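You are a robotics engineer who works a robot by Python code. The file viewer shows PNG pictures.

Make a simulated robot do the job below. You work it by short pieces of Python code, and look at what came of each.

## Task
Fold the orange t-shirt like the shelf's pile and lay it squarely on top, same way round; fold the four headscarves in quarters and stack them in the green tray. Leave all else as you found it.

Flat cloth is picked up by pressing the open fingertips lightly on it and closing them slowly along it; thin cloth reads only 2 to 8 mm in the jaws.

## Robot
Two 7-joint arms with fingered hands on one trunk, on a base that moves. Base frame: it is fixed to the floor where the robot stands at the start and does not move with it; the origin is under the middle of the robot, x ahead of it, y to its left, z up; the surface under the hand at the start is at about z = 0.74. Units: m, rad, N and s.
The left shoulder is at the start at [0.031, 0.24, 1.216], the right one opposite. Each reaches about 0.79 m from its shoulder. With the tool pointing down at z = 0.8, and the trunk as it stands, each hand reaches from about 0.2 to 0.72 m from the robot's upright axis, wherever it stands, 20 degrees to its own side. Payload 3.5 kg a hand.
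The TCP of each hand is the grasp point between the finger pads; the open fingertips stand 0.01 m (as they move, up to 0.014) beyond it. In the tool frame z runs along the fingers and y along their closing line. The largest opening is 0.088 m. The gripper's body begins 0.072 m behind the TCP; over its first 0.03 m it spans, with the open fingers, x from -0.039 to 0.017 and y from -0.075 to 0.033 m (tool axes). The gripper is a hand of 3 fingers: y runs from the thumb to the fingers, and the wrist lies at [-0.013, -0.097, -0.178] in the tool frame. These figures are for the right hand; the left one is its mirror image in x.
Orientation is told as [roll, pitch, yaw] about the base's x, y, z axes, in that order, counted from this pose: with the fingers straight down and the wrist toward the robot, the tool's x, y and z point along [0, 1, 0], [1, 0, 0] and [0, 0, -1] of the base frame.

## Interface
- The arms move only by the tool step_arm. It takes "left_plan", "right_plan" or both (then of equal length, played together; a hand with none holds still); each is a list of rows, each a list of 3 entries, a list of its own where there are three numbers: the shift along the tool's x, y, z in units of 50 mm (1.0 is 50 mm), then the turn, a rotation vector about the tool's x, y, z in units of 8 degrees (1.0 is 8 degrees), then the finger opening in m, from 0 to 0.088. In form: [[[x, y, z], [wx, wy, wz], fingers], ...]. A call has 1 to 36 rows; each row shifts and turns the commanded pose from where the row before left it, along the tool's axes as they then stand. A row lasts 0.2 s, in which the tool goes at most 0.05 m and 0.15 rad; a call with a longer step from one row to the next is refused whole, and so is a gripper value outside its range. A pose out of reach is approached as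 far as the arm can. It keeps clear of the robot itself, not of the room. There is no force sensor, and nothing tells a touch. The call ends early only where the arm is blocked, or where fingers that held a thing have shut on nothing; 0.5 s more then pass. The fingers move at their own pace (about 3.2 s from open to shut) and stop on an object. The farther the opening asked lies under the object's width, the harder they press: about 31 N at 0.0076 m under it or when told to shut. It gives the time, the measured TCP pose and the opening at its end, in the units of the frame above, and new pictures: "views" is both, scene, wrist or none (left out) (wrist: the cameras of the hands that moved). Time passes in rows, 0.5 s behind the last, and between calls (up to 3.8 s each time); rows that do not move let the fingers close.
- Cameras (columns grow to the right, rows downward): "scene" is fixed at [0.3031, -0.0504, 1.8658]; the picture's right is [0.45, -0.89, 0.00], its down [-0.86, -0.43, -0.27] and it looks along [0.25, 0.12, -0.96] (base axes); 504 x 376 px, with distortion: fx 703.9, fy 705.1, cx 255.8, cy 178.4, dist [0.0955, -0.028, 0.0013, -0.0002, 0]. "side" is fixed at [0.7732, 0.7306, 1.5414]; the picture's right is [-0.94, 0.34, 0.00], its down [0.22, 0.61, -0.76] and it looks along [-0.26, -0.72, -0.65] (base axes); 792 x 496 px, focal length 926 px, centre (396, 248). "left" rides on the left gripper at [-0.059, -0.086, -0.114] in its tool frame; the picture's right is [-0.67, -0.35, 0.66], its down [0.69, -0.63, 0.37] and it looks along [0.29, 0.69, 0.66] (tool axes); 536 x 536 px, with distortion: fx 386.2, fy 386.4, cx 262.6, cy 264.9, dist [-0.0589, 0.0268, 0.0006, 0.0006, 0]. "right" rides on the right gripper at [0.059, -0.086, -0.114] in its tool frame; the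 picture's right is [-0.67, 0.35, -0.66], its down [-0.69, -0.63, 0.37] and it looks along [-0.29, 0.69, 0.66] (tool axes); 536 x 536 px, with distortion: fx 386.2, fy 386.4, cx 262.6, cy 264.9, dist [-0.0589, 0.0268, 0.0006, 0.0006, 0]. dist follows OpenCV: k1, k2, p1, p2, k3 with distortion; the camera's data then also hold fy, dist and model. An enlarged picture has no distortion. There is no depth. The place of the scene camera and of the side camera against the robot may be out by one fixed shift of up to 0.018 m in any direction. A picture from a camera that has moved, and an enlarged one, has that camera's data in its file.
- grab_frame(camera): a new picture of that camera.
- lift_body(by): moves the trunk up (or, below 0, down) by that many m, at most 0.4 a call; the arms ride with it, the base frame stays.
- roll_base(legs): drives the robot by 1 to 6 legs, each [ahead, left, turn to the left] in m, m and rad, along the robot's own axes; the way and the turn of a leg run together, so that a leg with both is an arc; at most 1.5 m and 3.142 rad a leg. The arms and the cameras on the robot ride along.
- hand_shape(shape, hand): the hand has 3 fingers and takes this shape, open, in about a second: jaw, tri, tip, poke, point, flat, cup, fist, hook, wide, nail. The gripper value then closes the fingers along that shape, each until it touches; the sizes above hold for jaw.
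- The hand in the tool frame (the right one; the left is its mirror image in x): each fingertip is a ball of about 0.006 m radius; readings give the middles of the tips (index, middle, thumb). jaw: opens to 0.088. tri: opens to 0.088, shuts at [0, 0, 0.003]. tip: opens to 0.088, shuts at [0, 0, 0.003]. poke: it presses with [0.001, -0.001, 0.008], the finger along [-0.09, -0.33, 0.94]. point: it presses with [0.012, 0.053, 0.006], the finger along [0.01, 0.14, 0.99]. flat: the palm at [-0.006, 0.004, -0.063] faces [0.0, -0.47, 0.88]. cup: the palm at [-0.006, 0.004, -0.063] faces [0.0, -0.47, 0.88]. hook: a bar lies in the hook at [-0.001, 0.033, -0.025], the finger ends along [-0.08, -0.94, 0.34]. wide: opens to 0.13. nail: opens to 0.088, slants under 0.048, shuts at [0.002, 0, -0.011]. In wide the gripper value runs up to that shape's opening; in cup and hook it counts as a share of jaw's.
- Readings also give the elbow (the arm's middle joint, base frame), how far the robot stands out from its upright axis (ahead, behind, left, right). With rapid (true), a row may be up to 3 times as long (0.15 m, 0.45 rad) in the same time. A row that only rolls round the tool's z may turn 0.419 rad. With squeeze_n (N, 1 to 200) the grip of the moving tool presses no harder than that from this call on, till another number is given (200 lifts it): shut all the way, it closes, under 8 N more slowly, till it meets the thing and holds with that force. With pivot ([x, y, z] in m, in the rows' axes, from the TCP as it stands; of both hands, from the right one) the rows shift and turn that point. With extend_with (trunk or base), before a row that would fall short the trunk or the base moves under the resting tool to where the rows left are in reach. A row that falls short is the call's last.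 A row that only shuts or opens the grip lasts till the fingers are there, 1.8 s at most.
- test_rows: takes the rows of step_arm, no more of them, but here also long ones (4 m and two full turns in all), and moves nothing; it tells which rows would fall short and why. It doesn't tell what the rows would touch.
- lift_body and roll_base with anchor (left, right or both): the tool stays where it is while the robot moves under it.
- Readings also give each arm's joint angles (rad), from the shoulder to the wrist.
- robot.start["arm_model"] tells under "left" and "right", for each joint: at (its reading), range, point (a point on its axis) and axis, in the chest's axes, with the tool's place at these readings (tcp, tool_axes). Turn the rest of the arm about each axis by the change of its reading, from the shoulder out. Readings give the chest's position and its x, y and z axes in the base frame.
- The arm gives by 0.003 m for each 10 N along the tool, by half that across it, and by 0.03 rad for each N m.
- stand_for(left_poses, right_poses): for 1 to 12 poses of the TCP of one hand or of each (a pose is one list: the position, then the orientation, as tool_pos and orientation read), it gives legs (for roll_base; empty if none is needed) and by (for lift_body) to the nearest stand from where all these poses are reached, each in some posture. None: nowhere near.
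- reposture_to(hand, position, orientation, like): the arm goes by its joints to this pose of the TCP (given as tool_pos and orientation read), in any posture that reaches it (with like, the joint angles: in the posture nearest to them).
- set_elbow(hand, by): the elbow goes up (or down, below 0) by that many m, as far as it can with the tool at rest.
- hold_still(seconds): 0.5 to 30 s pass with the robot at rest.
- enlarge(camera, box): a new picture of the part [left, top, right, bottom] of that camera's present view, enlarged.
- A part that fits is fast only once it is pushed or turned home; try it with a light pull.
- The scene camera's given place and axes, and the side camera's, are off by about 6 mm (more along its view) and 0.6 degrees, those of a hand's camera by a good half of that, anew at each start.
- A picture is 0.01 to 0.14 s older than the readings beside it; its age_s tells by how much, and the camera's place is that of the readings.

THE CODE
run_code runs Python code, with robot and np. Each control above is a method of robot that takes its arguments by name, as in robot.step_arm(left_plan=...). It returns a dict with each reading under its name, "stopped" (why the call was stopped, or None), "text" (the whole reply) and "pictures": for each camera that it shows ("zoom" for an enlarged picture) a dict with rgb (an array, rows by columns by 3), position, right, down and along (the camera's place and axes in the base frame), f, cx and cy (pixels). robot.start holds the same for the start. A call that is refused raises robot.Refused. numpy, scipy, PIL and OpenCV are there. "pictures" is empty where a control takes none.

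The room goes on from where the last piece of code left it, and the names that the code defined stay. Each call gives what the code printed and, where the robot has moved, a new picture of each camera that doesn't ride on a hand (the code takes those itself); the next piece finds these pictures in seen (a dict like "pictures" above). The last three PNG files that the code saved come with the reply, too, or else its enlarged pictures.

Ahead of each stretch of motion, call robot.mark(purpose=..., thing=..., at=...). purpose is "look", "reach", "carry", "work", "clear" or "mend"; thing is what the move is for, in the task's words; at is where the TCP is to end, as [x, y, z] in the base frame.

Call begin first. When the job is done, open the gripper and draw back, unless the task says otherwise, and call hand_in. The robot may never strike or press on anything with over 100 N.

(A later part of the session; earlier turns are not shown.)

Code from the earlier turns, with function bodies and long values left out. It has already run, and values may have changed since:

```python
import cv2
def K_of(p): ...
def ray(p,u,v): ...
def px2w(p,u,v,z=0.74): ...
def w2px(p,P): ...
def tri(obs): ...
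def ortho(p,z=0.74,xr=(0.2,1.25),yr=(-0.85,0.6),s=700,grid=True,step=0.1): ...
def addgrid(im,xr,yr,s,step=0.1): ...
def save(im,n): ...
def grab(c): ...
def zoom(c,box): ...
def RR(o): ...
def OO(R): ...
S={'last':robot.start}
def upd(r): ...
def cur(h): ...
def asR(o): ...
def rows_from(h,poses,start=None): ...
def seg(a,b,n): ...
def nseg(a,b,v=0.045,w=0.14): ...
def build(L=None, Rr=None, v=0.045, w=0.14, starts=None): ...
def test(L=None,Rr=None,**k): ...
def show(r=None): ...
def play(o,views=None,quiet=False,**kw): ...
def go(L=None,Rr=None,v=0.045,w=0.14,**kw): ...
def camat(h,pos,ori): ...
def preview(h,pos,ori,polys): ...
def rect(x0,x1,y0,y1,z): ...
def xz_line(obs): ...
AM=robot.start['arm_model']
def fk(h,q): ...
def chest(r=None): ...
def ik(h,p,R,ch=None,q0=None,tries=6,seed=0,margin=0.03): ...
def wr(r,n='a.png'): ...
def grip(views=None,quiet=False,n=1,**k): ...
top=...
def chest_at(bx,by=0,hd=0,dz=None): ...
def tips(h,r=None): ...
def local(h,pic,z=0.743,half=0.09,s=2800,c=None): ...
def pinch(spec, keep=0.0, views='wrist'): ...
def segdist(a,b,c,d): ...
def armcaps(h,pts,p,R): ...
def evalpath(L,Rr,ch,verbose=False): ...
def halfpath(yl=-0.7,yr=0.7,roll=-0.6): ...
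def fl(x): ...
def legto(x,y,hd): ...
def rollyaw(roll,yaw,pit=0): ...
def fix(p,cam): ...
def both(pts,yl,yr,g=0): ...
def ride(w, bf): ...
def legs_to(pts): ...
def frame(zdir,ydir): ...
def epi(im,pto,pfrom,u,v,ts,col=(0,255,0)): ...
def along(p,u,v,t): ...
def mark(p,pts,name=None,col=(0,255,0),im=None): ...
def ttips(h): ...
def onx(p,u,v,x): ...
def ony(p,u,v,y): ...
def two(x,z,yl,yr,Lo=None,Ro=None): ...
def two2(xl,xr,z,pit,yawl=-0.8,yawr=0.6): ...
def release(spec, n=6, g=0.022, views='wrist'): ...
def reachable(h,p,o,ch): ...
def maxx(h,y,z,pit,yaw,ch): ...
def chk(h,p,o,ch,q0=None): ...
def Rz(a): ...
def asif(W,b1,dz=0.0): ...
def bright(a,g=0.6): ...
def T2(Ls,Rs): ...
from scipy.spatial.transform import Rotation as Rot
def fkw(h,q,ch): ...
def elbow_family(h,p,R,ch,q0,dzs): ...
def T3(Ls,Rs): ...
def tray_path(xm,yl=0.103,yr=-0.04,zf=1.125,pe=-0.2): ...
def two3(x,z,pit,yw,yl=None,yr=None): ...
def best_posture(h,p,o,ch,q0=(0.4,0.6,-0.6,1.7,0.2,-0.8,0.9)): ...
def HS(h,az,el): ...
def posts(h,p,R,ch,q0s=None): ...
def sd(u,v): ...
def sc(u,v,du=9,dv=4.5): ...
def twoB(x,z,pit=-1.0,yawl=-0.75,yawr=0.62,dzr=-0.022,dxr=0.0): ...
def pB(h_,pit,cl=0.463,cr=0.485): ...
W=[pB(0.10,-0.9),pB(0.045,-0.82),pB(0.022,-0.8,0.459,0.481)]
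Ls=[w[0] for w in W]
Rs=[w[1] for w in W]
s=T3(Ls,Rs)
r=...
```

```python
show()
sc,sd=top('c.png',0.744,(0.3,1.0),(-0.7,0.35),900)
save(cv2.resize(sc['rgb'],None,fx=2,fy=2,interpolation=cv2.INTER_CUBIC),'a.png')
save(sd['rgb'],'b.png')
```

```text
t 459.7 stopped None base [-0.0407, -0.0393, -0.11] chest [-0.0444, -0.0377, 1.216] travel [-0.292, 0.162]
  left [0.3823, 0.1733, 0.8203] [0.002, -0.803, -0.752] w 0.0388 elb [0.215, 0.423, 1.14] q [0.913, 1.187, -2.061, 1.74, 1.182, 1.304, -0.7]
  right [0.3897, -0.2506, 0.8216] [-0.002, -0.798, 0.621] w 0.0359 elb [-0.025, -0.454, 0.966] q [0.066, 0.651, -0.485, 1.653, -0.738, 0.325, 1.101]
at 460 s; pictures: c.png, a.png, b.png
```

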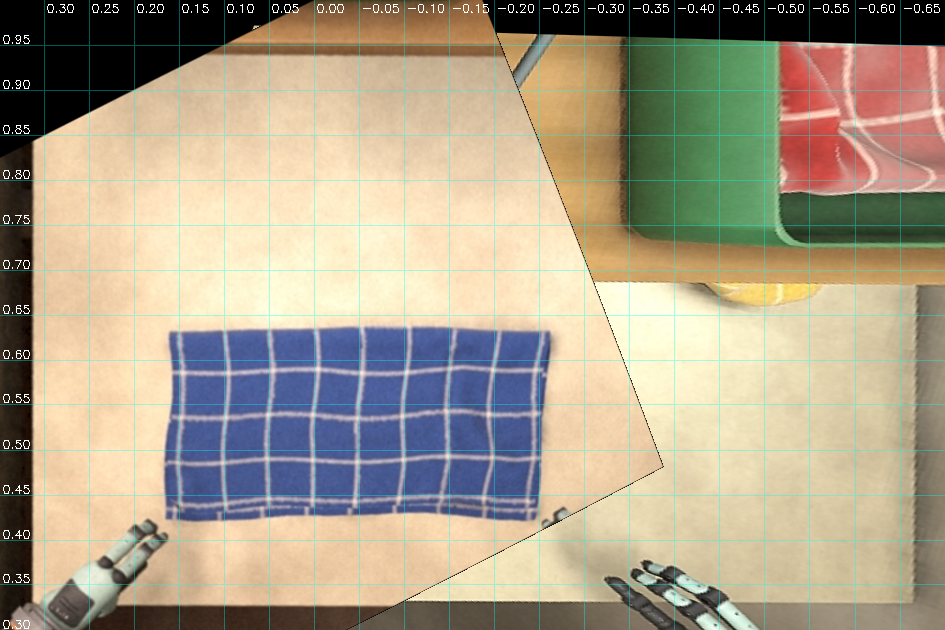

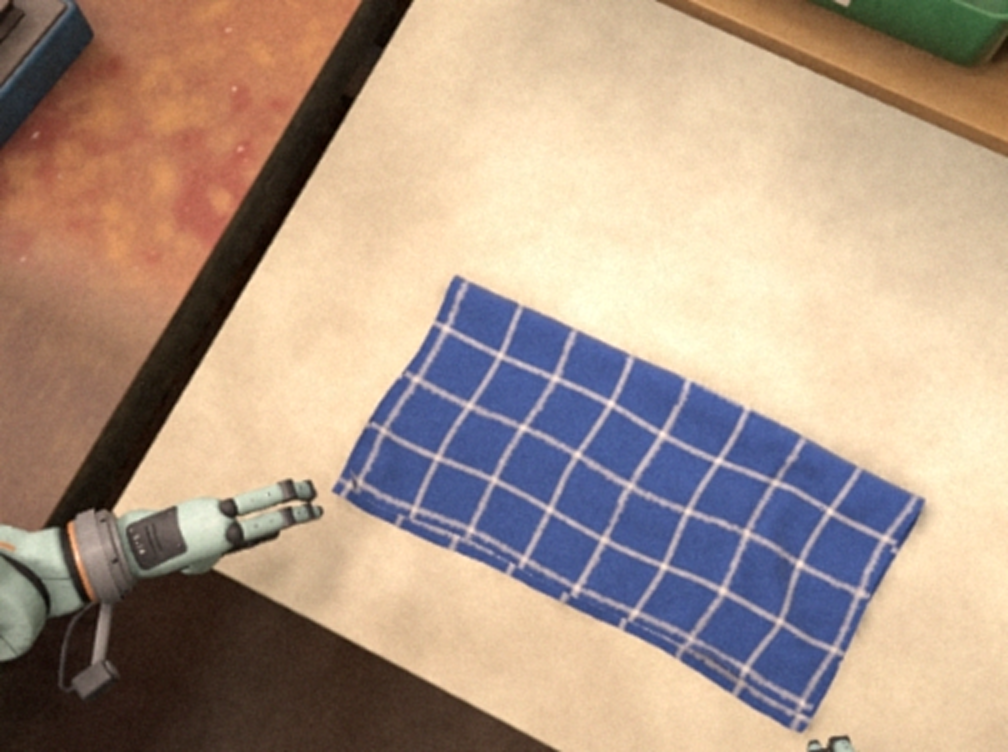

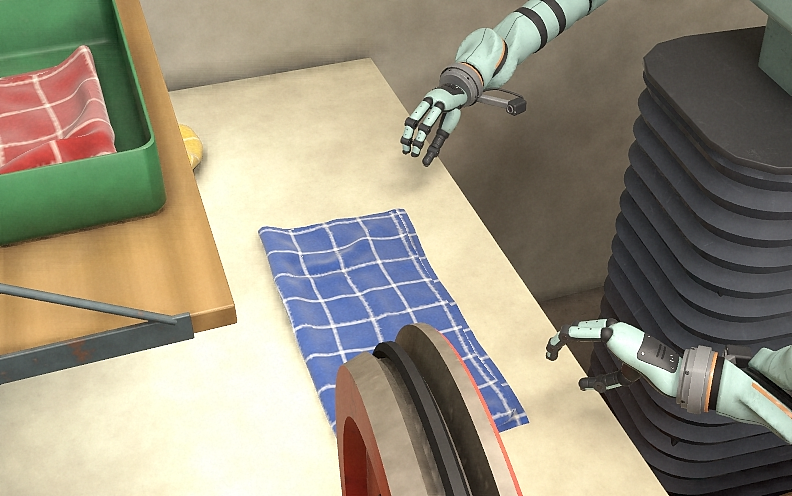

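```python
b1=(0.08,0.0,-0.1)
b0=S['last']['robot x, y, heading']
def ride(p,b1):
    b0=S['last']['robot x, y, heading']
    return Rz(b1[2]-b0[2])@(np.array(p,float)-[b0[0],b0[1],0])+[b1[0],b1[1],0]
print(ride(cur('left')[0],b1),ride(cur('right')[0],b1))
Lw=[((0.60,-0.02,0.80),(0,-0.15,-1.35),0.042),((0.613,-0.05,0.775),(0,0,-1.45),0.042),((0.613,-0.05,0.749),(0,0,-1.45),0.042),((0.61,-0.04,0.90),(0,-0.1,-1.48),0),((0.60,0.04,1.13),(0,-0.3,-1.5),0)]
print(T3(asif(Lw,b1),None))
```

```text
[0.5009 0.2168 0.8203] [ 0.5125 -0.207   0.8216]
every row is in reach
at 460 s; pictures: scene, side
```

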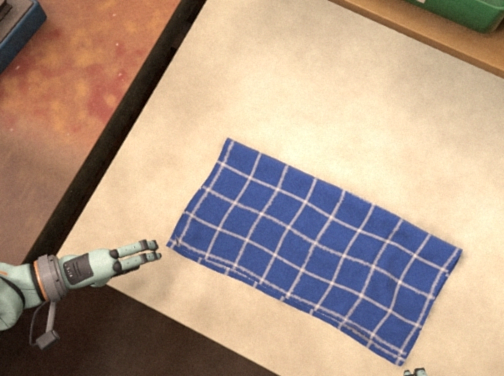

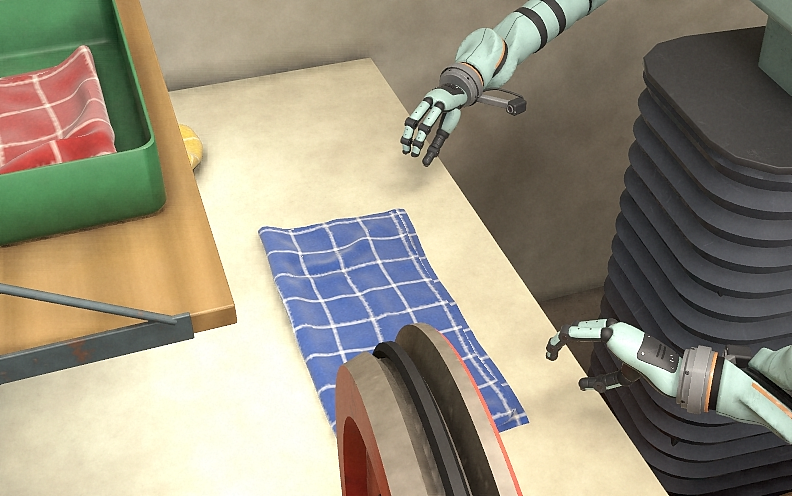

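```python
Lw=[((0.60,-0.02,0.805),(0,-0.15,-1.45),0.042),((0.613,-0.048,0.775),(0,0,-1.6),0.042),((0.613,-0.048,0.749),(0,0,-1.6),0.042),((0.61,-0.04,0.90),(0,-0.1,-1.6),0),((0.60,0.04,1.13),(0,-0.3,-1.55),0)]
print(T3(asif(Lw,b1),None))
ch=chest_at(*b1)
q=np.array(S['last']['left_joint angles'])
for w in Lw:
    e,q,P=ik('left',w[0],w[1],ch,q,tries=1); print(round(e,4),q.round(2),P[3].round(2),P[5].round(2))
print(np.array(AM['left']['range']))
```

```text
every row is in reach
0.0 [ 1.63  0.32 -2.54  1.12  0.93  0.62  0.61] [0.46 0.19 1.2 ] [0.6  0.1  0.97]
0.0002 [ 1.49  0.12 -2.54  0.66  0.32  0.78  1.1 ] [0.44 0.15 1.14] [0.63 0.05 0.95]
0.0001 [ 1.35  0.05 -2.54  0.41  0.2   0.88  1.13] [0.42 0.14 1.1 ] [0.63 0.05 0.93]
0.0 [ 1.8   0.42 -2.38  1.18  0.34  0.66  1.06] [0.46 0.2  1.26] [0.63 0.07 1.07]
0.0 [ 2.25  0.91 -2.44  1.57  0.27  0.9   1.09] [0.39 0.31 1.41] [0.61 0.19 1.27]
[[-1.1519  2.9671]
 [-0.4014  2.5656]
 [-2.5656  2.5656]
 [ 0.0349  2.5133]
 [-2.8623  2.8623]
 [-2.8623  2.8623]
 [-3.002   3.002 ]]
at 460 s; pictures: scene, side
```

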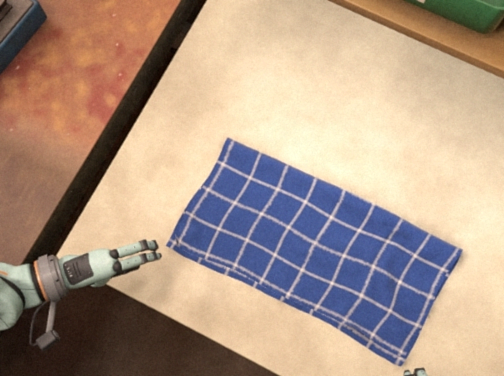

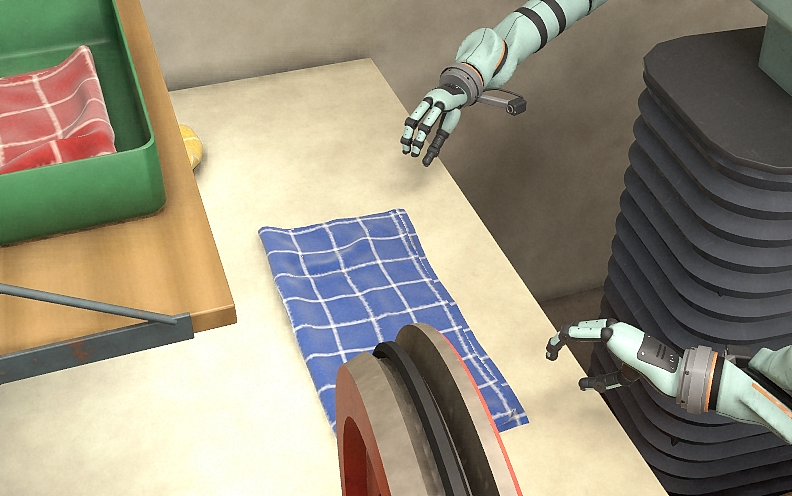

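```python
robot.mark(purpose='reach',thing='blue headscarf (middle of its folded edge)',at=[0.613,-0.048,0.749])
b1=(0.095,0.0,-0.1)
r=upd(robot.roll_base(legs=[legto(*b1)])); show(r)
Lw=[((0.59,0.0,0.81),(0,-0.15,-1.45),0.042),((0.613,-0.048,0.772),(0,0,-1.6),0.042)]
print(T3(Lw,None))
r=go(Lw,None,views='wrist')
pl=r['pictures']['left']
save(pl['rgb'],'a.png'); save(local('left',pl,0.744),'b.png')
print(tips('left').round(4))
```

```text
t 461.7 stopped None base [0.1035, 0.0022, -0.1] chest [0.0949, 0.0017, 1.216] travel [-0.292, 0.163]
  left [0.518, 0.2186, 0.8202] [0.002, -0.805, -0.738] w 0.0388 elb [0.347, 0.466, 1.141] q [0.913, 1.187, -2.061, 1.742, 1.182, 1.306, -0.702]
  right [0.5313, -0.205, 0.8217] [-0.002, -0.796, 0.635] w 0.0359 elb [0.12, -0.415, 0.966] q [0.065, 0.651, -0.485, 1.655, -0.738, 0.325, 1.101]
every row is in reach
t 464.6 stopped None base [0.1034, 0.0021, -0.1] chest [0.0951, -0.0004, 1.2161] travel [-0.292, 0.163]
  left [0.6131, -0.049, 0.771] [0.002, 0.002, -1.602] w 0.0406 elb [0.459, 0.149, 1.162] q [1.548, 0.141, -2.553, 0.833, 0.469, 0.67, 1.007]
  right [0.531, -0.2065, 0.8213] [0.0, -0.798, 0.634] w 0.0359 elb [0.119, -0.415, 0.966] q [0.063, 0.651, -0.485, 1.655, -0.738, 0.325, 1.101]
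[[ 0.6074 -0.0748  0.7673]
 [ 0.6217 -0.0763  0.7686]
 [ 0.6144 -0.0218  0.7687]]
at 465 s; pictures: scene, side, a.png, b.png
```

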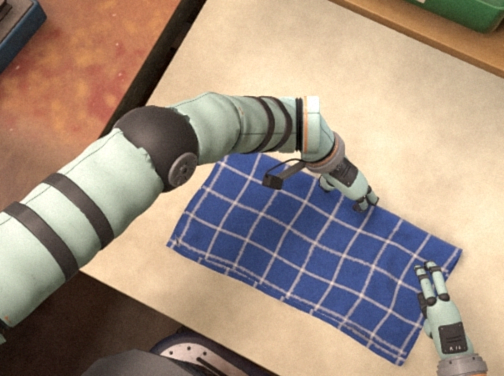

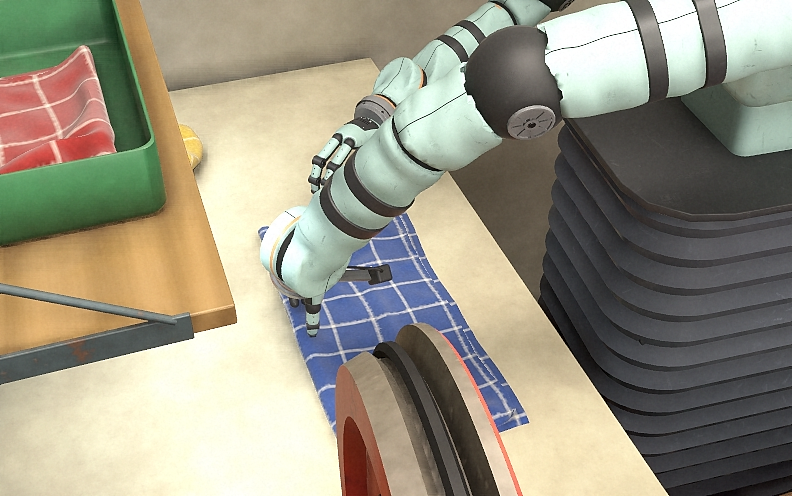

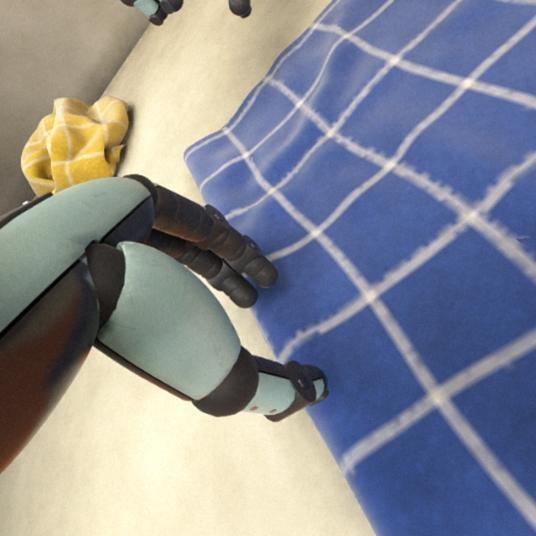

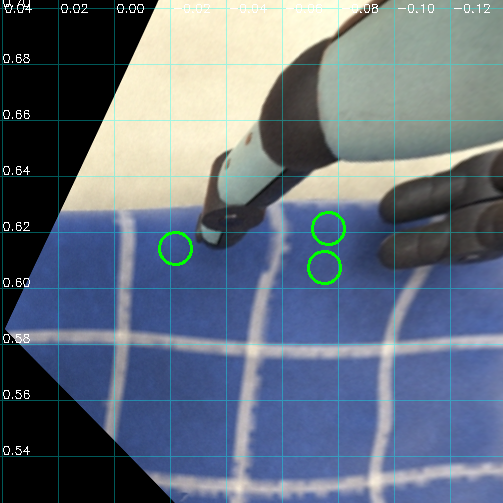

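```python
r=pinch({'left':((0.610,-0.051,0.749),(0,0,-1.62),0.042)},keep=0.0)
pl=r['pictures']['left']; save(pl['rgb'],'a.png'); print(ttips('left'))
```

```text
t 469.6 stopped None base [0.1034, 0.0021, -0.1] chest [0.0943, -0.0002, 1.2161] travel [-0.292, 0.163]
  left [0.6107, -0.0505, 0.7507] [0.0, 0.003, -1.616] w 0.0 elb [0.45, 0.145, 1.136] q [1.47, 0.094, -2.574, 0.705, 0.426, 0.721, 1.021]
  right [0.5308, -0.2065, 0.8215] [0.0, -0.798, 0.635] w 0.0359 elb [0.119, -0.415, 0.966] q [0.065, 0.651, -0.485, 1.655, -0.738, 0.325, 1.101]
[[-0.0047  0.0021  0.0027]
 [ 0.0094  0.0018  0.0034]
 [ 0.0015 -0.0098  0.002 ]]
at 470 s; pictures: scene, side, a.png
```

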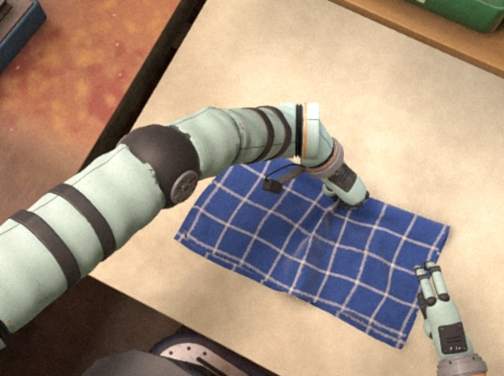

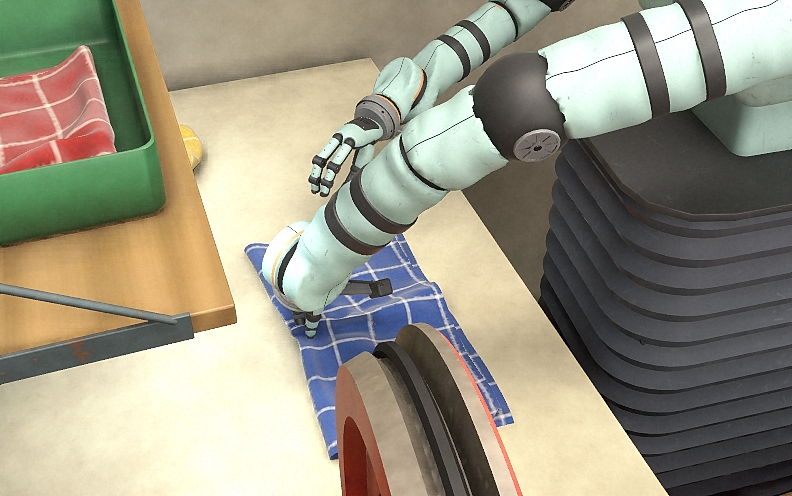

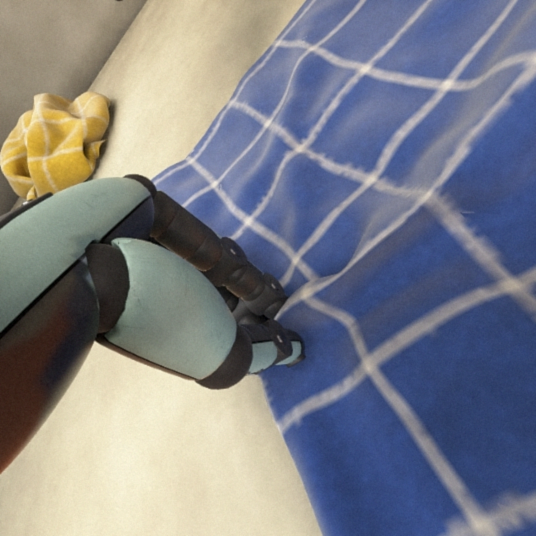

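```python
Rpre=HS('right',1.22,-0.12)
Lw=[((0.61,-0.048,0.80),(0,-0.03,-1.62),0,0.02),((0.608,-0.03,0.95),(0,-0.15,-1.6),0,0.035),((0.60,0.04,1.13),(0,-0.3,-1.55),0,0.035)]
p0,R0_,g0=cur('right')
def slerp(Ra,Rb,t): return Ra@Rot.from_rotvec(Rot.from_matrix(Ra.T@Rb).as_rotvec()*t).as_matrix()
Rw=[((0.522,-0.205,0.86),slerp(R0_,Rpre,0.2),0.04),((0.50,-0.185,0.95),slerp(R0_,Rpre,0.6),0.044),((0.485,-0.125,1.015),Rpre,0.044)]
print(T3(Lw,Rw))
print(evalpath(Lw,Rw,chest(),True))
```

```text
every row is in reach
(np.float64(0.0), np.float64(0.0), np.float64(0.132)) [0.47 0.16 1.19] [ 0.12 -0.44  0.98] [ 1.61  0.21 -2.49  0.96  0.46  0.66  0.97] [ 0.07  0.75 -0.51  1.77 -0.59  0.23  1.39]
(np.float64(0.0), np.float64(0.0), np.float64(0.139)) [0.47 0.22 1.32] [ 0.11 -0.48  1.02] [ 1.94  0.53 -2.42  1.41  0.51  0.65  0.93] [ 0.06  0.92 -0.53  2.07 -0.22 -0.04  1.89]
(np.float64(0.0), np.float64(0.0), np.float64(0.182)) [0.4  0.3  1.43] [ 0.12 -0.45  0.99] [ 2.32  0.89 -2.53  1.65  0.39  0.89  1.  ] [ 0.07  0.79 -0.55  2.3   0.11 -0.41  2.25]
[(np.float64(0.0), np.float64(0.0), np.float64(0.132)), (np.float64(0.0), np.float64(0.0), np.float64(0.139)), (np.float64(0.0), np.float64(0.0), np.float64(0.182))]
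at 470 s; pictures: scene, side
```

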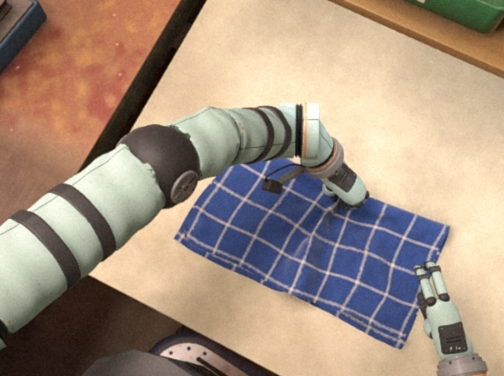

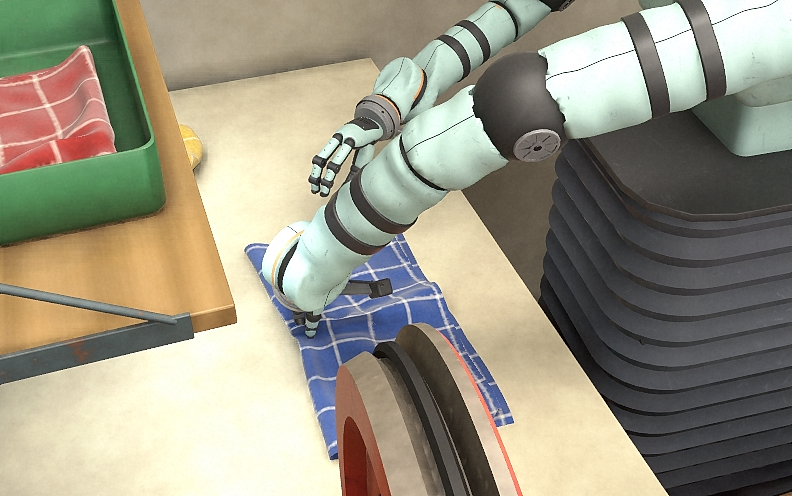

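```python
robot.mark(purpose='work',thing='blue headscarf (second fold)',at=[0.60,0.04,1.13])
r=go(Lw,Rw,views='wrist')
save(r['pictures']['left']['rgb'],'a.png');save(r['pictures']['right']['rgb'],'b.png')
```

```text
t 473.6 stopped None base [0.1034, 0.0021, -0.1] chest [0.0948, 0.0008, 1.216] travel [-0.292, 0.163]
  left [0.6002, 0.0428, 1.1278] [-0.004, -0.305, -1.553] w 0.0 elb [0.404, 0.348, 1.395] q [2.166, 1.044, -2.246, 1.667, 0.035, 0.792, 1.292]
  right [0.486, -0.1231, 1.0147] [1.449, -0.003, -0.353] w 0.0423 elb [0.115, -0.442, 0.987] q [0.059, 0.768, -0.529, 2.306, 0.166, -0.426, 2.18]
at 474 s; pictures: scene, side, a.png, b.png
```

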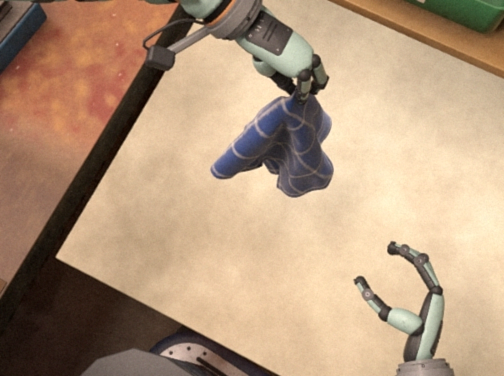

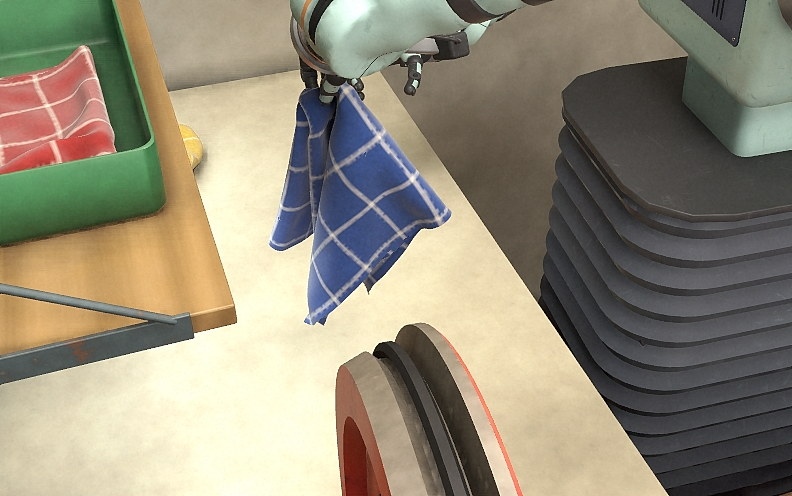

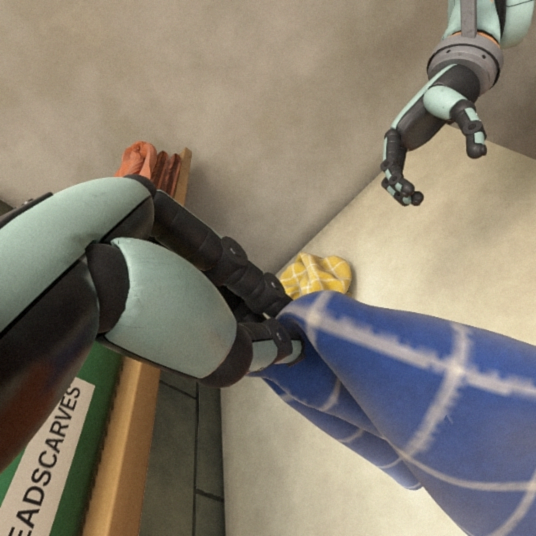

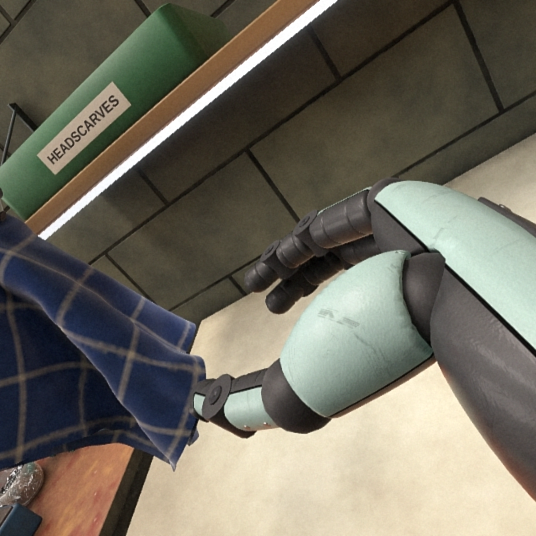

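```python
zs=zoom('scene',(190,70,370,210)); zd=zoom('side',(240,50,480,340)); pr=grab('right'); pl=grab('left')
save(zs['rgb'],'a.png'); save(zd['rgb'],'b.png'); save(np.hstack([bright(pr['rgb']),pl['rgb']]),'c.png')
print(zs['rgb'].shape,zd['rgb'].shape)
```

```text
(376, 504, 3) (496, 792, 3)
at 476 s; pictures: a.png, b.png, c.png
```

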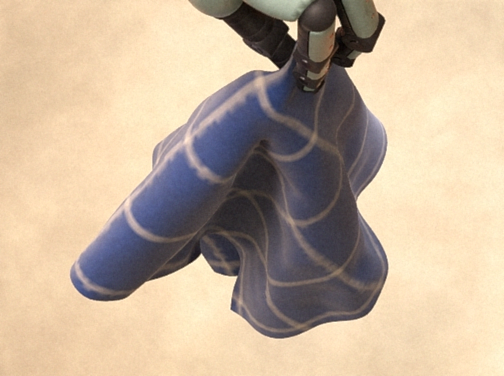

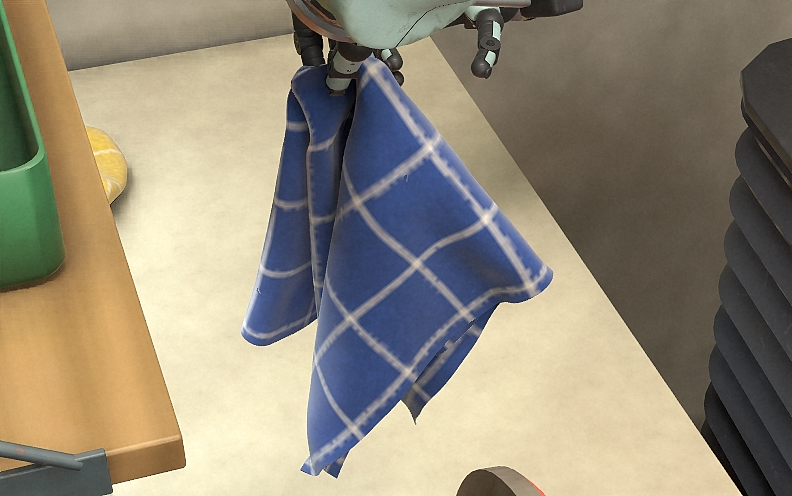

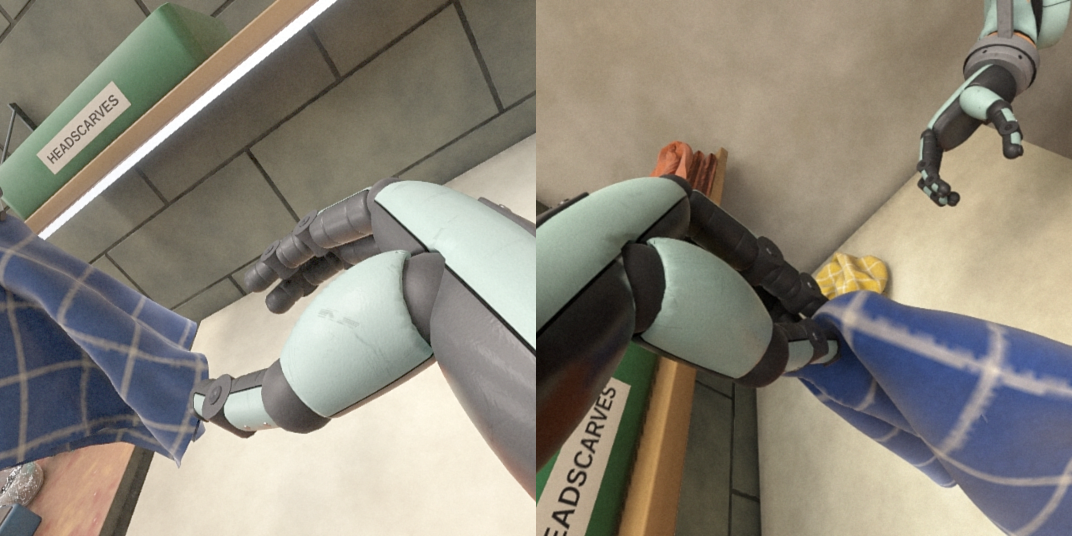

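```python
Zs=fix(zs,'scene');Zd=fix(zd,'side')
print(w2px(Zs,tips('left')).round(0), w2px(Zd,tips('left')).round(0), w2px(Zd,tips('right')).round(0))
PP=[]
for (a,b) in [((262,80),(372,62)),((188,138),(434,143)),((128,204),(490,217)),((76,268),(541,279))]:
    P,e=tri([(Zs,*a),(Zd,*b)]); print(P.round(3),e.round(4)); PP.append(P)
print(np.linalg.norm(np.diff(PP,axis=0),axis=1))
print(w2px(pl,PP).round(0))
for (a,b) in [((316,316),(372,62)),((456,369),(434,143))]:
    P,e=tri([(pl,*a),(Zd,*b)]); print(P.round(3),e.round(4))
for (a,b) in [((316,316),(262,80)),((456,369),(188,138))]:
    P,e=tri([(pl,*a),(Zs,*b)]); print(P.round(3),e.round(4))
```

```text
[[290.  76.]
 [307.  48.]
 [274.  53.]] [[349.  65.]
 [320.  72.]
 [341.  82.]] [[401.  60.]
 [399.  79.]
 [489.  66.]]
[0.585 0.05  1.131] [0.0005 0.0005]
[0.561 0.073 1.091] [0.0012 0.0012]
[0.535 0.089 1.049] [0.0004 0.0004]
[0.508 0.103 1.01 ] [0.0012 0.0012]
[0.0517 0.0522 0.0492]
[[   299.    319.]
 [   442.    371.]
 [   596.    414.]
 [-10000. -10000.]]
[0.582 0.044 1.125] [0.002 0.002]
[0.558 0.072 1.089] [0.0015 0.0015]
[0.583 0.05  1.127] [0.0032 0.0032]
[0.56  0.073 1.089] [0.0027 0.0027]
at 476 s; pictures: none, as the robot has not moved
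```

```python
O1=np.array([0.61,0.07,1.135]); oL=(0,-0.3,-0.3)
ang=2.64+1.25
M1=O1+np.array([0.085*np.cos(ang),0.085*np.sin(ang),-0.11]); print(M1)
Rg=HS('right',1.05,-0.3)
Lw=[(O1,oL,0),(O1,oL,0),((0.64,0.07,1.09),(0,-0.7,-0.5),0),((0.64,0.07,1.2),(0,-0.9,-0.5),0),((0.64,0.085,1.41),(0,-1.1,-0.45),0)]
Rw=[(M1-0.07*Rg[:,2],Rg,0.044),(M1,Rg,0.044),((0.64,-0.075,1.09),(0,-0.7,0.6),0),((0.64,-0.075,1.2),(0,-0.9,0.55),0),((0.64,-0.06,1.41),(0,-1.1,0.5),0)]
for k in range(1,6): print(k,T3(Lw[:k],Rw[:k]))
_=evalpath(Lw,Rw,chest(),True)
```

```text
[0.5477 0.0122 1.025 ]
1 every row is in reach
2 every row is in reach
3 every row is in reach
4 every row is in reach
5 every row is in reach
(np.float64(0.0), np.float64(0.0), np.float64(0.125)) [0.37 0.32 1.46] [ 0.19 -0.34  0.94] [ 2.48  0.98 -2.37  2.18  0.92 -0.77  2.23] [ 0.28  0.39 -0.67  2.36  0.19 -1.2   2.27]
(np.float64(0.0), np.float64(0.0), np.float64(0.086)) [0.37 0.32 1.46] [ 0.22 -0.29  0.94] [ 2.48  0.98 -2.37  2.18  0.92 -0.77  2.23] [ 0.37  0.23 -0.75  2.13  0.05 -1.14  2.29]
(np.float64(0.0), np.float64(0.0), np.float64(0.095)) [0.41 0.38 1.35] [ 0.35 -0.44  1.16] [ 1.96  1.13 -2.18  2.2   0.04 -1.07  2.59] [ 1.12  0.92 -1.06  1.98  0.44 -0.7   1.32]
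(np.float64(0.0), np.float64(0.0), np.float64(0.095)) [0.37 0.4  1.38] [ 0.35 -0.44  1.18] [ 2.12  1.26 -2.13  2.27  0.05 -1.07  2.58] [ 1.18  0.94 -0.9   2.07  0.43 -0.81  1.42]
(np.float64(0.0), np.float64(0.0), np.float64(0.095)) [0.3  0.42 1.44] [ 0.38 -0.41  1.28] [ 2.58  1.39 -2.12  2.13  0.36 -0.8   2.31] [ 1.58  0.93 -0.79  1.92  0.71 -0.94  1.41]
at 476 s; pictures: scene, side
```

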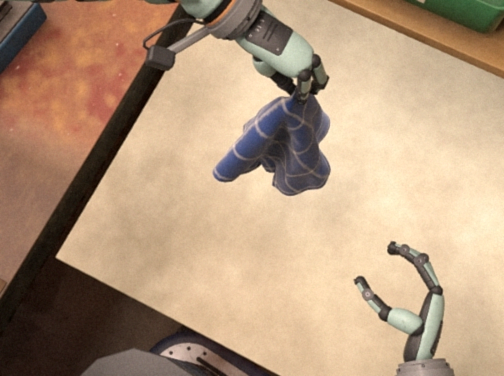

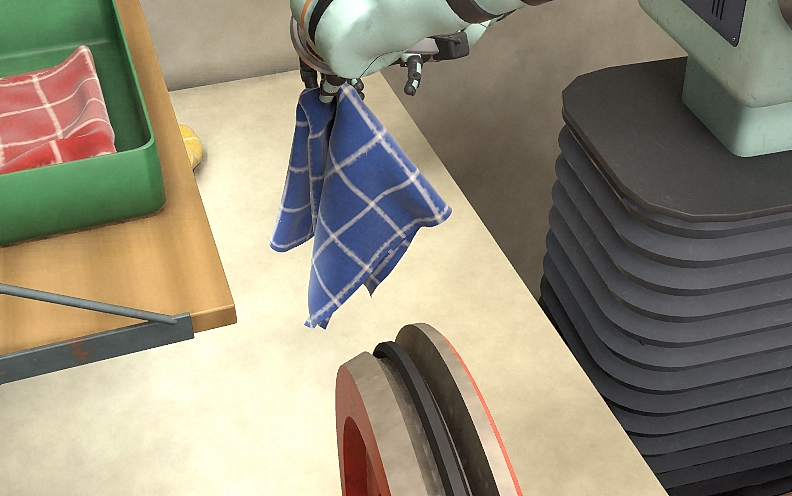

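```python
robot.mark(purpose='reach',thing='blue headscarf (lower end of the centre line)',at=[float(x) for x in M1])
r=go([(O1,oL,0)],[(M1-0.085*Rg[:,2],Rg,0.044)],w=0.1)
```

```text
t 480.1 stopped None base [0.1034, 0.0021, -0.1] chest [0.095, 0.0009, 1.2152] travel [-0.292, 0.163]
  left [0.6103, 0.0681, 1.1352] [0.005, -0.302, -0.298] w 0.0 elb [0.375, 0.343, 1.434] q [2.354, 1.065, -2.199, 2.192, 1.026, -0.906, 2.103]
  right [0.5069, -0.0586, 1.0501] [1.271, 0.002, -0.518] w 0.0423 elb [0.185, -0.355, 0.942] q [0.265, 0.431, -0.639, 2.41, 0.232, -1.22, 2.272]
at 480 s; pictures: scene, side
```

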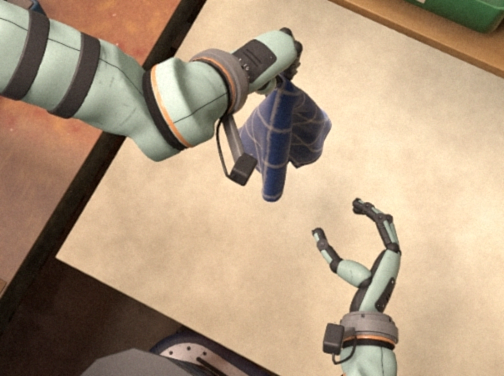

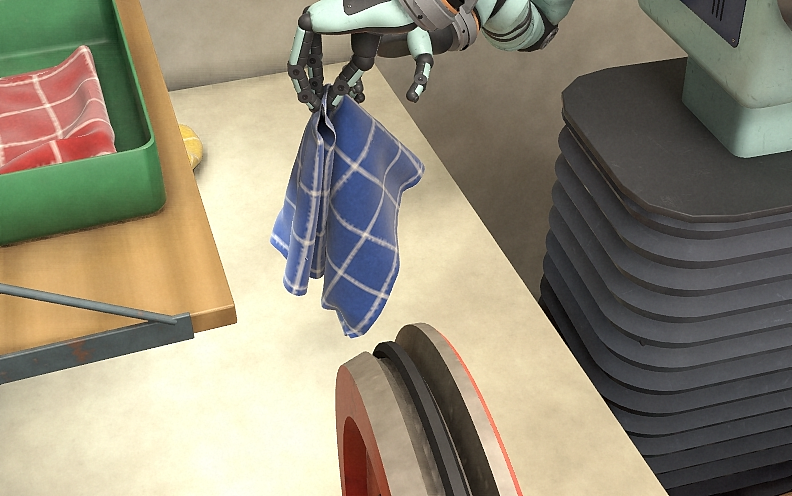

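```python
zs=zoom('scene',(200,60,420,300)); zd=zoom('side',(240,30,500,360)); pr=grab('right'); pl=grab('left')
save(zs['rgb'],'a.png'); save(zd['rgb'],'b.png'); save(np.hstack([bright(pr['rgb']),pl['rgb']]),'c.png')
Zs=fix(zs,'scene');Zd=fix(zd,'side')
print(w2px(Zs,tips('right')).round(0), w2px(Zd,tips('right')).round(0))
```

```text
[[317. 225.]
 [318. 232.]
 [256. 268.]] [[384.  87.]
 [383. 102.]
 [466.  98.]]
at 481 s; pictures: a.png, b.png, c.png
```

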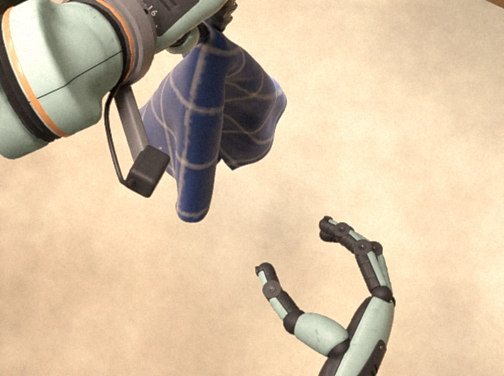

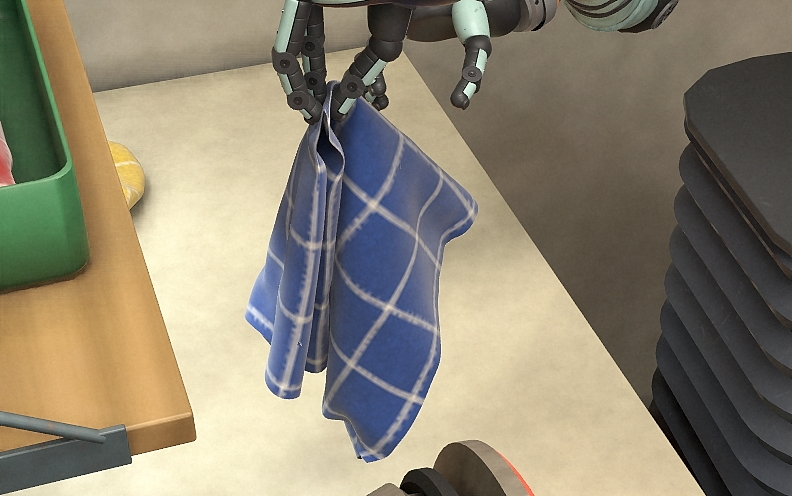

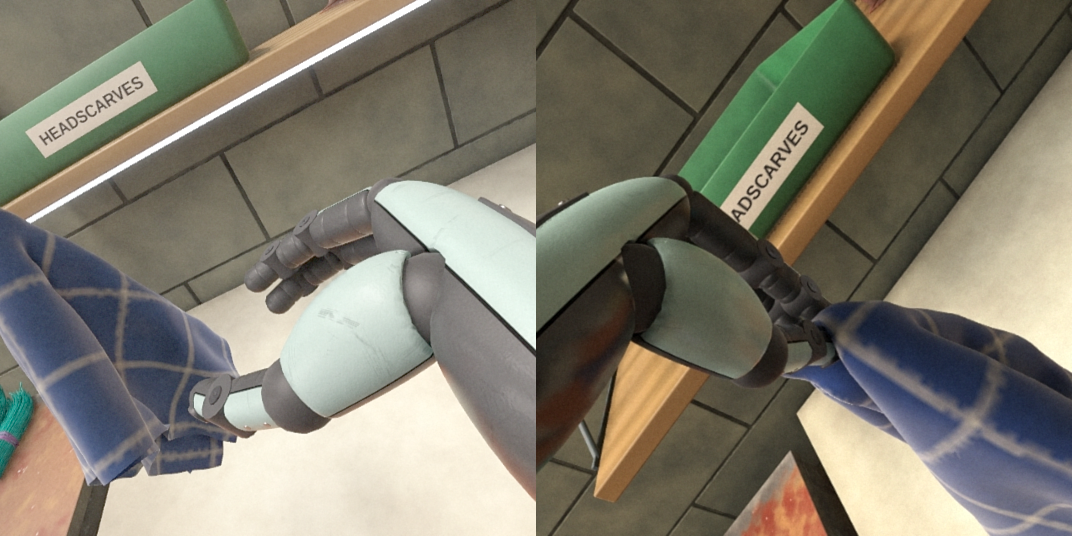

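```python
PP=[]
for (a,b) in [((190,108),(402,140)),((186,163),(441,176)),((184,215),(471,208))]:
    P,e=tri([(Zs,a[0]-8,a[1]+1),(Zd,b[0]+6,b[1]-2)]); print(P.round(3),e.round(4)); PP.append(P)
PP=np.array(PP);print(np.linalg.norm(np.diff(PP,axis=0),axis=1))
print(w2px(pr,PP).round(0), w2px(pl,PP).round(0))
im=mark(pr,PP); a=bright(np.array(im)); save(cv2.resize(a[180:536,0:300],None,fx=2.5,fy=2.5),'a.png')
```

```text
[0.558 0.058 1.093] [0.0007 0.0007]
[0.529 0.046 1.054] [0.0004 0.0004]
[0.502 0.033 1.014] [0.0015 0.0015]
[0.0499 0.0501]
[[  0. 309.]
 [ 51. 391.]
 [113. 477.]] [[   447.    438.]
 [   612.    518.]
 [-10000. -10000.]]
at 481 s; pictures: a.png
```

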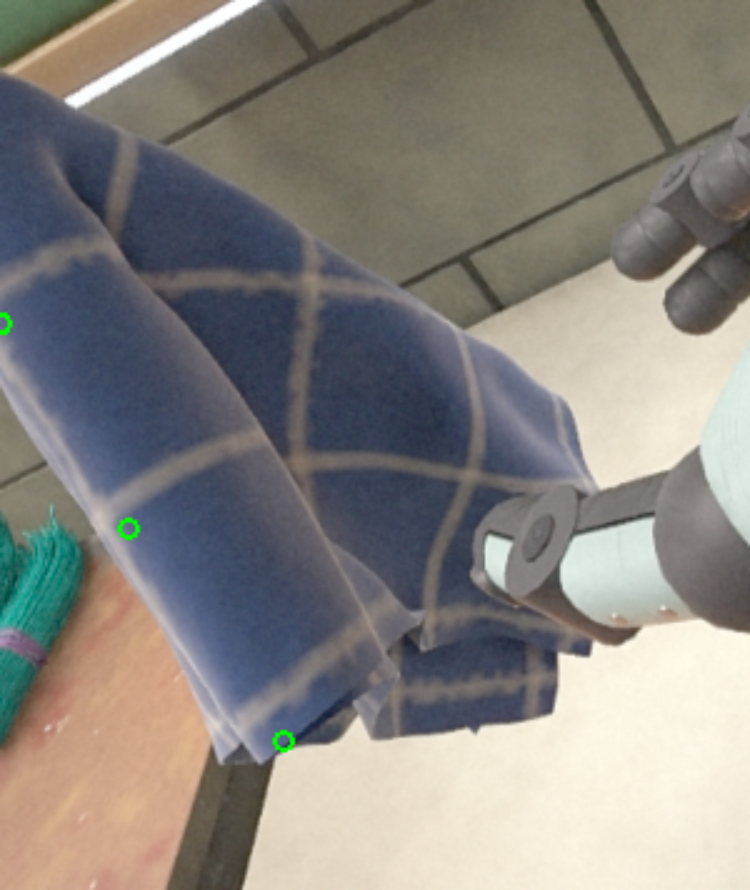

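```python
for yw,az in ((0.3,0.85),(0.2,0.75),(0.0,0.6)):
    O2=np.array([0.62,0.06,1.135]); oL=(0,-0.3,yw)
    rel=Rz((yw+0.3)*0.95)@np.array([-0.0945,-0.028,-0.10]); Mc=O2+rel
    Rg=HS('right',az,-0.45); M1=Mc+0.02*Rg[:,2]
    Lw=[(O2,oL,0),(O2,oL,0),((0.64,0.07,1.12),(0,-0.7,-0.4),0),((0.64,0.07,1.2),(0,-0.9,-0.5),0),((0.64,0.085,1.41),(0,-1.1,-0.45),0)]
    Rw=[(M1-0.07*Rg[:,2],Rg,0.044),(M1,Rg,0.044),((0.64,-0.075,1.12),(0,-0.7,0.6),0),((0.64,-0.075,1.2),(0,-0.9,0.55),0),((0.64,-0.06,1.41),(0,-1.1,0.5),0)]
    print(yw,az,Mc.round(3),np.arctan2(-rel[1],-rel[0]))
    for k in (1,2,5): print(k,T3(Lw[:k],Rw[:k]))
    _=evalpath(Lw[:3],Rw[:3],chest(),True)
```

```text
0.3 0.85 [ 0.556 -0.015  1.035] 0.8580554470506258
1 every row is in reach
2 every row is in reach
5 every row is in reach
(np.float64(0.0), np.float64(0.0), np.float64(0.08)) [0.39 0.24 1.45] [ 0.22 -0.28  0.93] [ 2.43  0.71 -2.2   2.01  1.61 -1.37  2.6 ] [ 0.35  0.18 -0.67  2.36  0.18 -1.67  2.33]
(np.float64(0.0), np.float64(0.0), np.float64(0.068)) [0.39 0.24 1.45] [ 0.24 -0.26  0.94] [ 2.43  0.71 -2.2   2.01  1.61 -1.37  2.6 ] [ 0.44  0.12 -0.74  2.09  0.05 -1.52  2.4 ]
(np.float64(0.0), np.float64(0.0), np.float64(0.095)) [0.4  0.35 1.39] [ 0.35 -0.44  1.17] [ 2.16  1.06 -2.29  2.24  0.24 -1.17  2.69] [ 1.16  0.93 -1.    2.    0.58 -0.74  1.26]
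0.2 0.75 [ 0.549 -0.008  1.035] 0.7630554470506258
1 every row is in reach
2 every row is in reach
5 every row is in reach
(np.float64(0.0), np.float64(0.0), np.float64(0.08)) [0.39 0.25 1.45] [ 0.2  -0.24  0.92] [ 2.41  0.76 -2.19  2.05  1.5  -1.31  2.53] [ 0.3   0.06 -0.74  2.34  0.01 -1.75  2.37]
(np.float64(0.0), np.float64(0.0), np.float64(0.068)) [0.39 0.25 1.45] [ 0.23 -0.23  0.93] [ 2.41  0.76 -2.19  2.05  1.5  -1.31  2.53] [ 0.41  0.02 -0.77  2.07 -0.07 -1.6   2.45]
(np.float64(0.0), np.float64(0.0), np.float64(0.095)) [0.41 0.36 1.39] [ 0.35 -0.44  1.17] [ 2.14  1.07 -2.26  2.24  0.25 -1.17  2.65] [ 1.16  0.93 -1.    2.    0.58 -0.74  1.25]
0.0 0.6 [0.537 0.007 1.035] 0.5730554470506259
1 every row is in reach
2 every row is in reach
5 every row is in reach
(np.float64(0.0), np.float64(0.0), np.float64(0.079)) [0.39 0.29 1.45] [ 0.18 -0.19  0.92] [ 2.38  0.87 -2.19  2.11  1.29 -1.17  2.38] [ 0.24 -0.1  -0.87  2.27 -0.25 -1.84  2.45]
(np.float64(0.0), np.float64(0.0), np.float64(0.067)) [0.39 0.29 1.45] [ 0.21 -0.19  0.93] [ 2.38  0.87 -2.19  2.11  1.29 -1.17  2.38] [ 0.36 -0.12 -0.82  2.   -0.27 -1.7   2.54]
(np.float64(0.0), np.float64(0.0), np.float64(0.095)) [0.41 0.37 1.38] [ 0.35 -0.44  1.16] [ 2.09  1.1  -2.2   2.24  0.26 -1.17  2.59] [ 1.14  0.92 -0.97  2.    0.6  -0.75  1.22]
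at 481 s; pictures: scene, side
```

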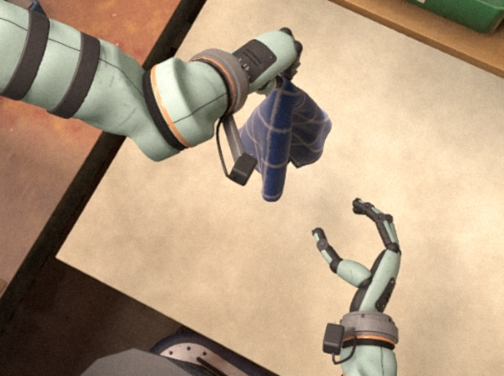

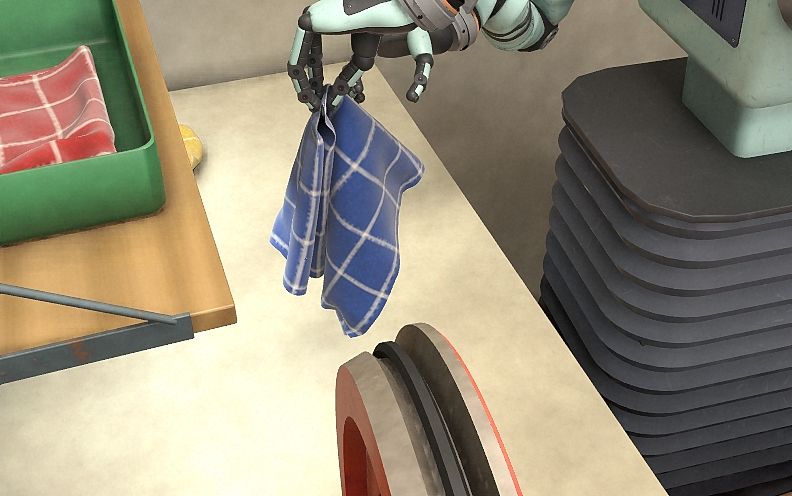

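```python
yw,az=0.3,0.8
O2=np.array([0.62,0.06,1.135]); oL=(0,-0.3,yw)
rel=Rz((yw+0.3)*0.95)@np.array([-0.0945,-0.028,-0.10]); Mc=O2+rel
Rg=HS('right',az,-0.45); M1=Mc+0.02*Rg[:,2]
r=go([(O2,oL,0)],[(M1-0.07*Rg[:,2],Rg,0.044)],w=0.08)
```

```text
t 483.3 stopped None base [0.1034, 0.0021, -0.1] chest [0.0946, 0.0008, 1.2161] travel [-0.292, 0.163]
  left [0.6194, 0.0602, 1.1359] [0.0, -0.3, 0.295] w 0.0 elb [0.381, 0.231, 1.463] q [2.461, 0.691, -2.234, 2.012, 1.606, -1.326, 2.592]
  right [0.524, -0.0472, 1.0572] [1.126, 0.002, -0.77] w 0.0423 elb [0.215, -0.273, 0.931] q [0.353, 0.159, -0.709, 2.354, 0.127, -1.728, 2.393]
at 484 s; pictures: scene, side
```

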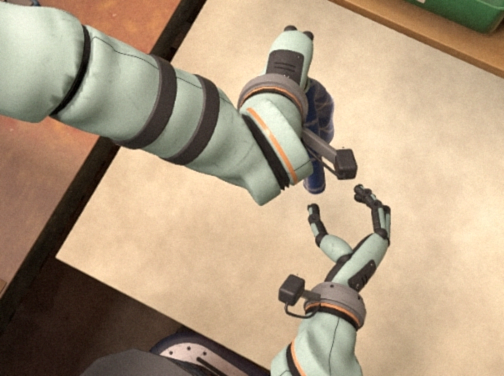

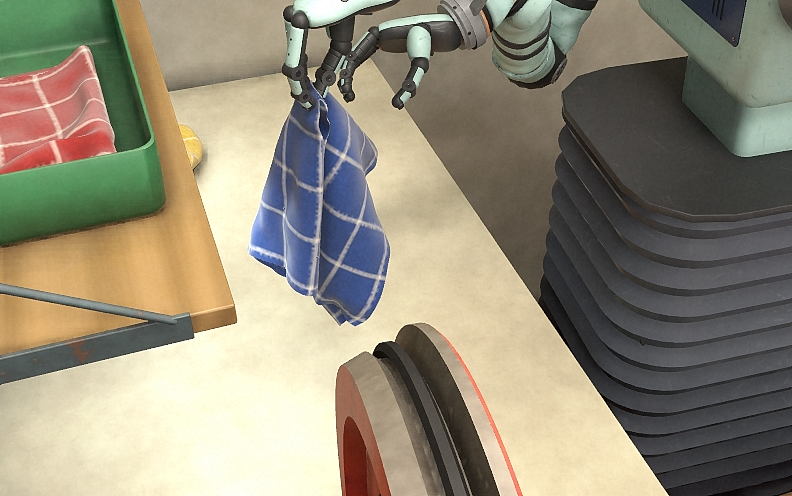

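```python
zs=zoom('scene',(240,60,420,260)); zd=zoom('side',(240,30,500,360)); pr=grab('right'); pl=grab('left')
save(zs['rgb'],'a.png'); save(zd['rgb'],'b.png'); save(np.hstack([bright(pr['rgb']),pl['rgb']]),'c.png')
Zs=fix(zs,'scene');Zd=fix(zd,'side')
print(w2px(Zs,tips('right')).round(0), w2px(Zd,tips('right')).round(0))
```

```text
[[294. 244.]
 [297. 256.]
 [211. 277.]] [[367.  86.]
 [369.  99.]
 [445. 108.]]
at 484 s; pictures: a.png, b.png, c.png
```

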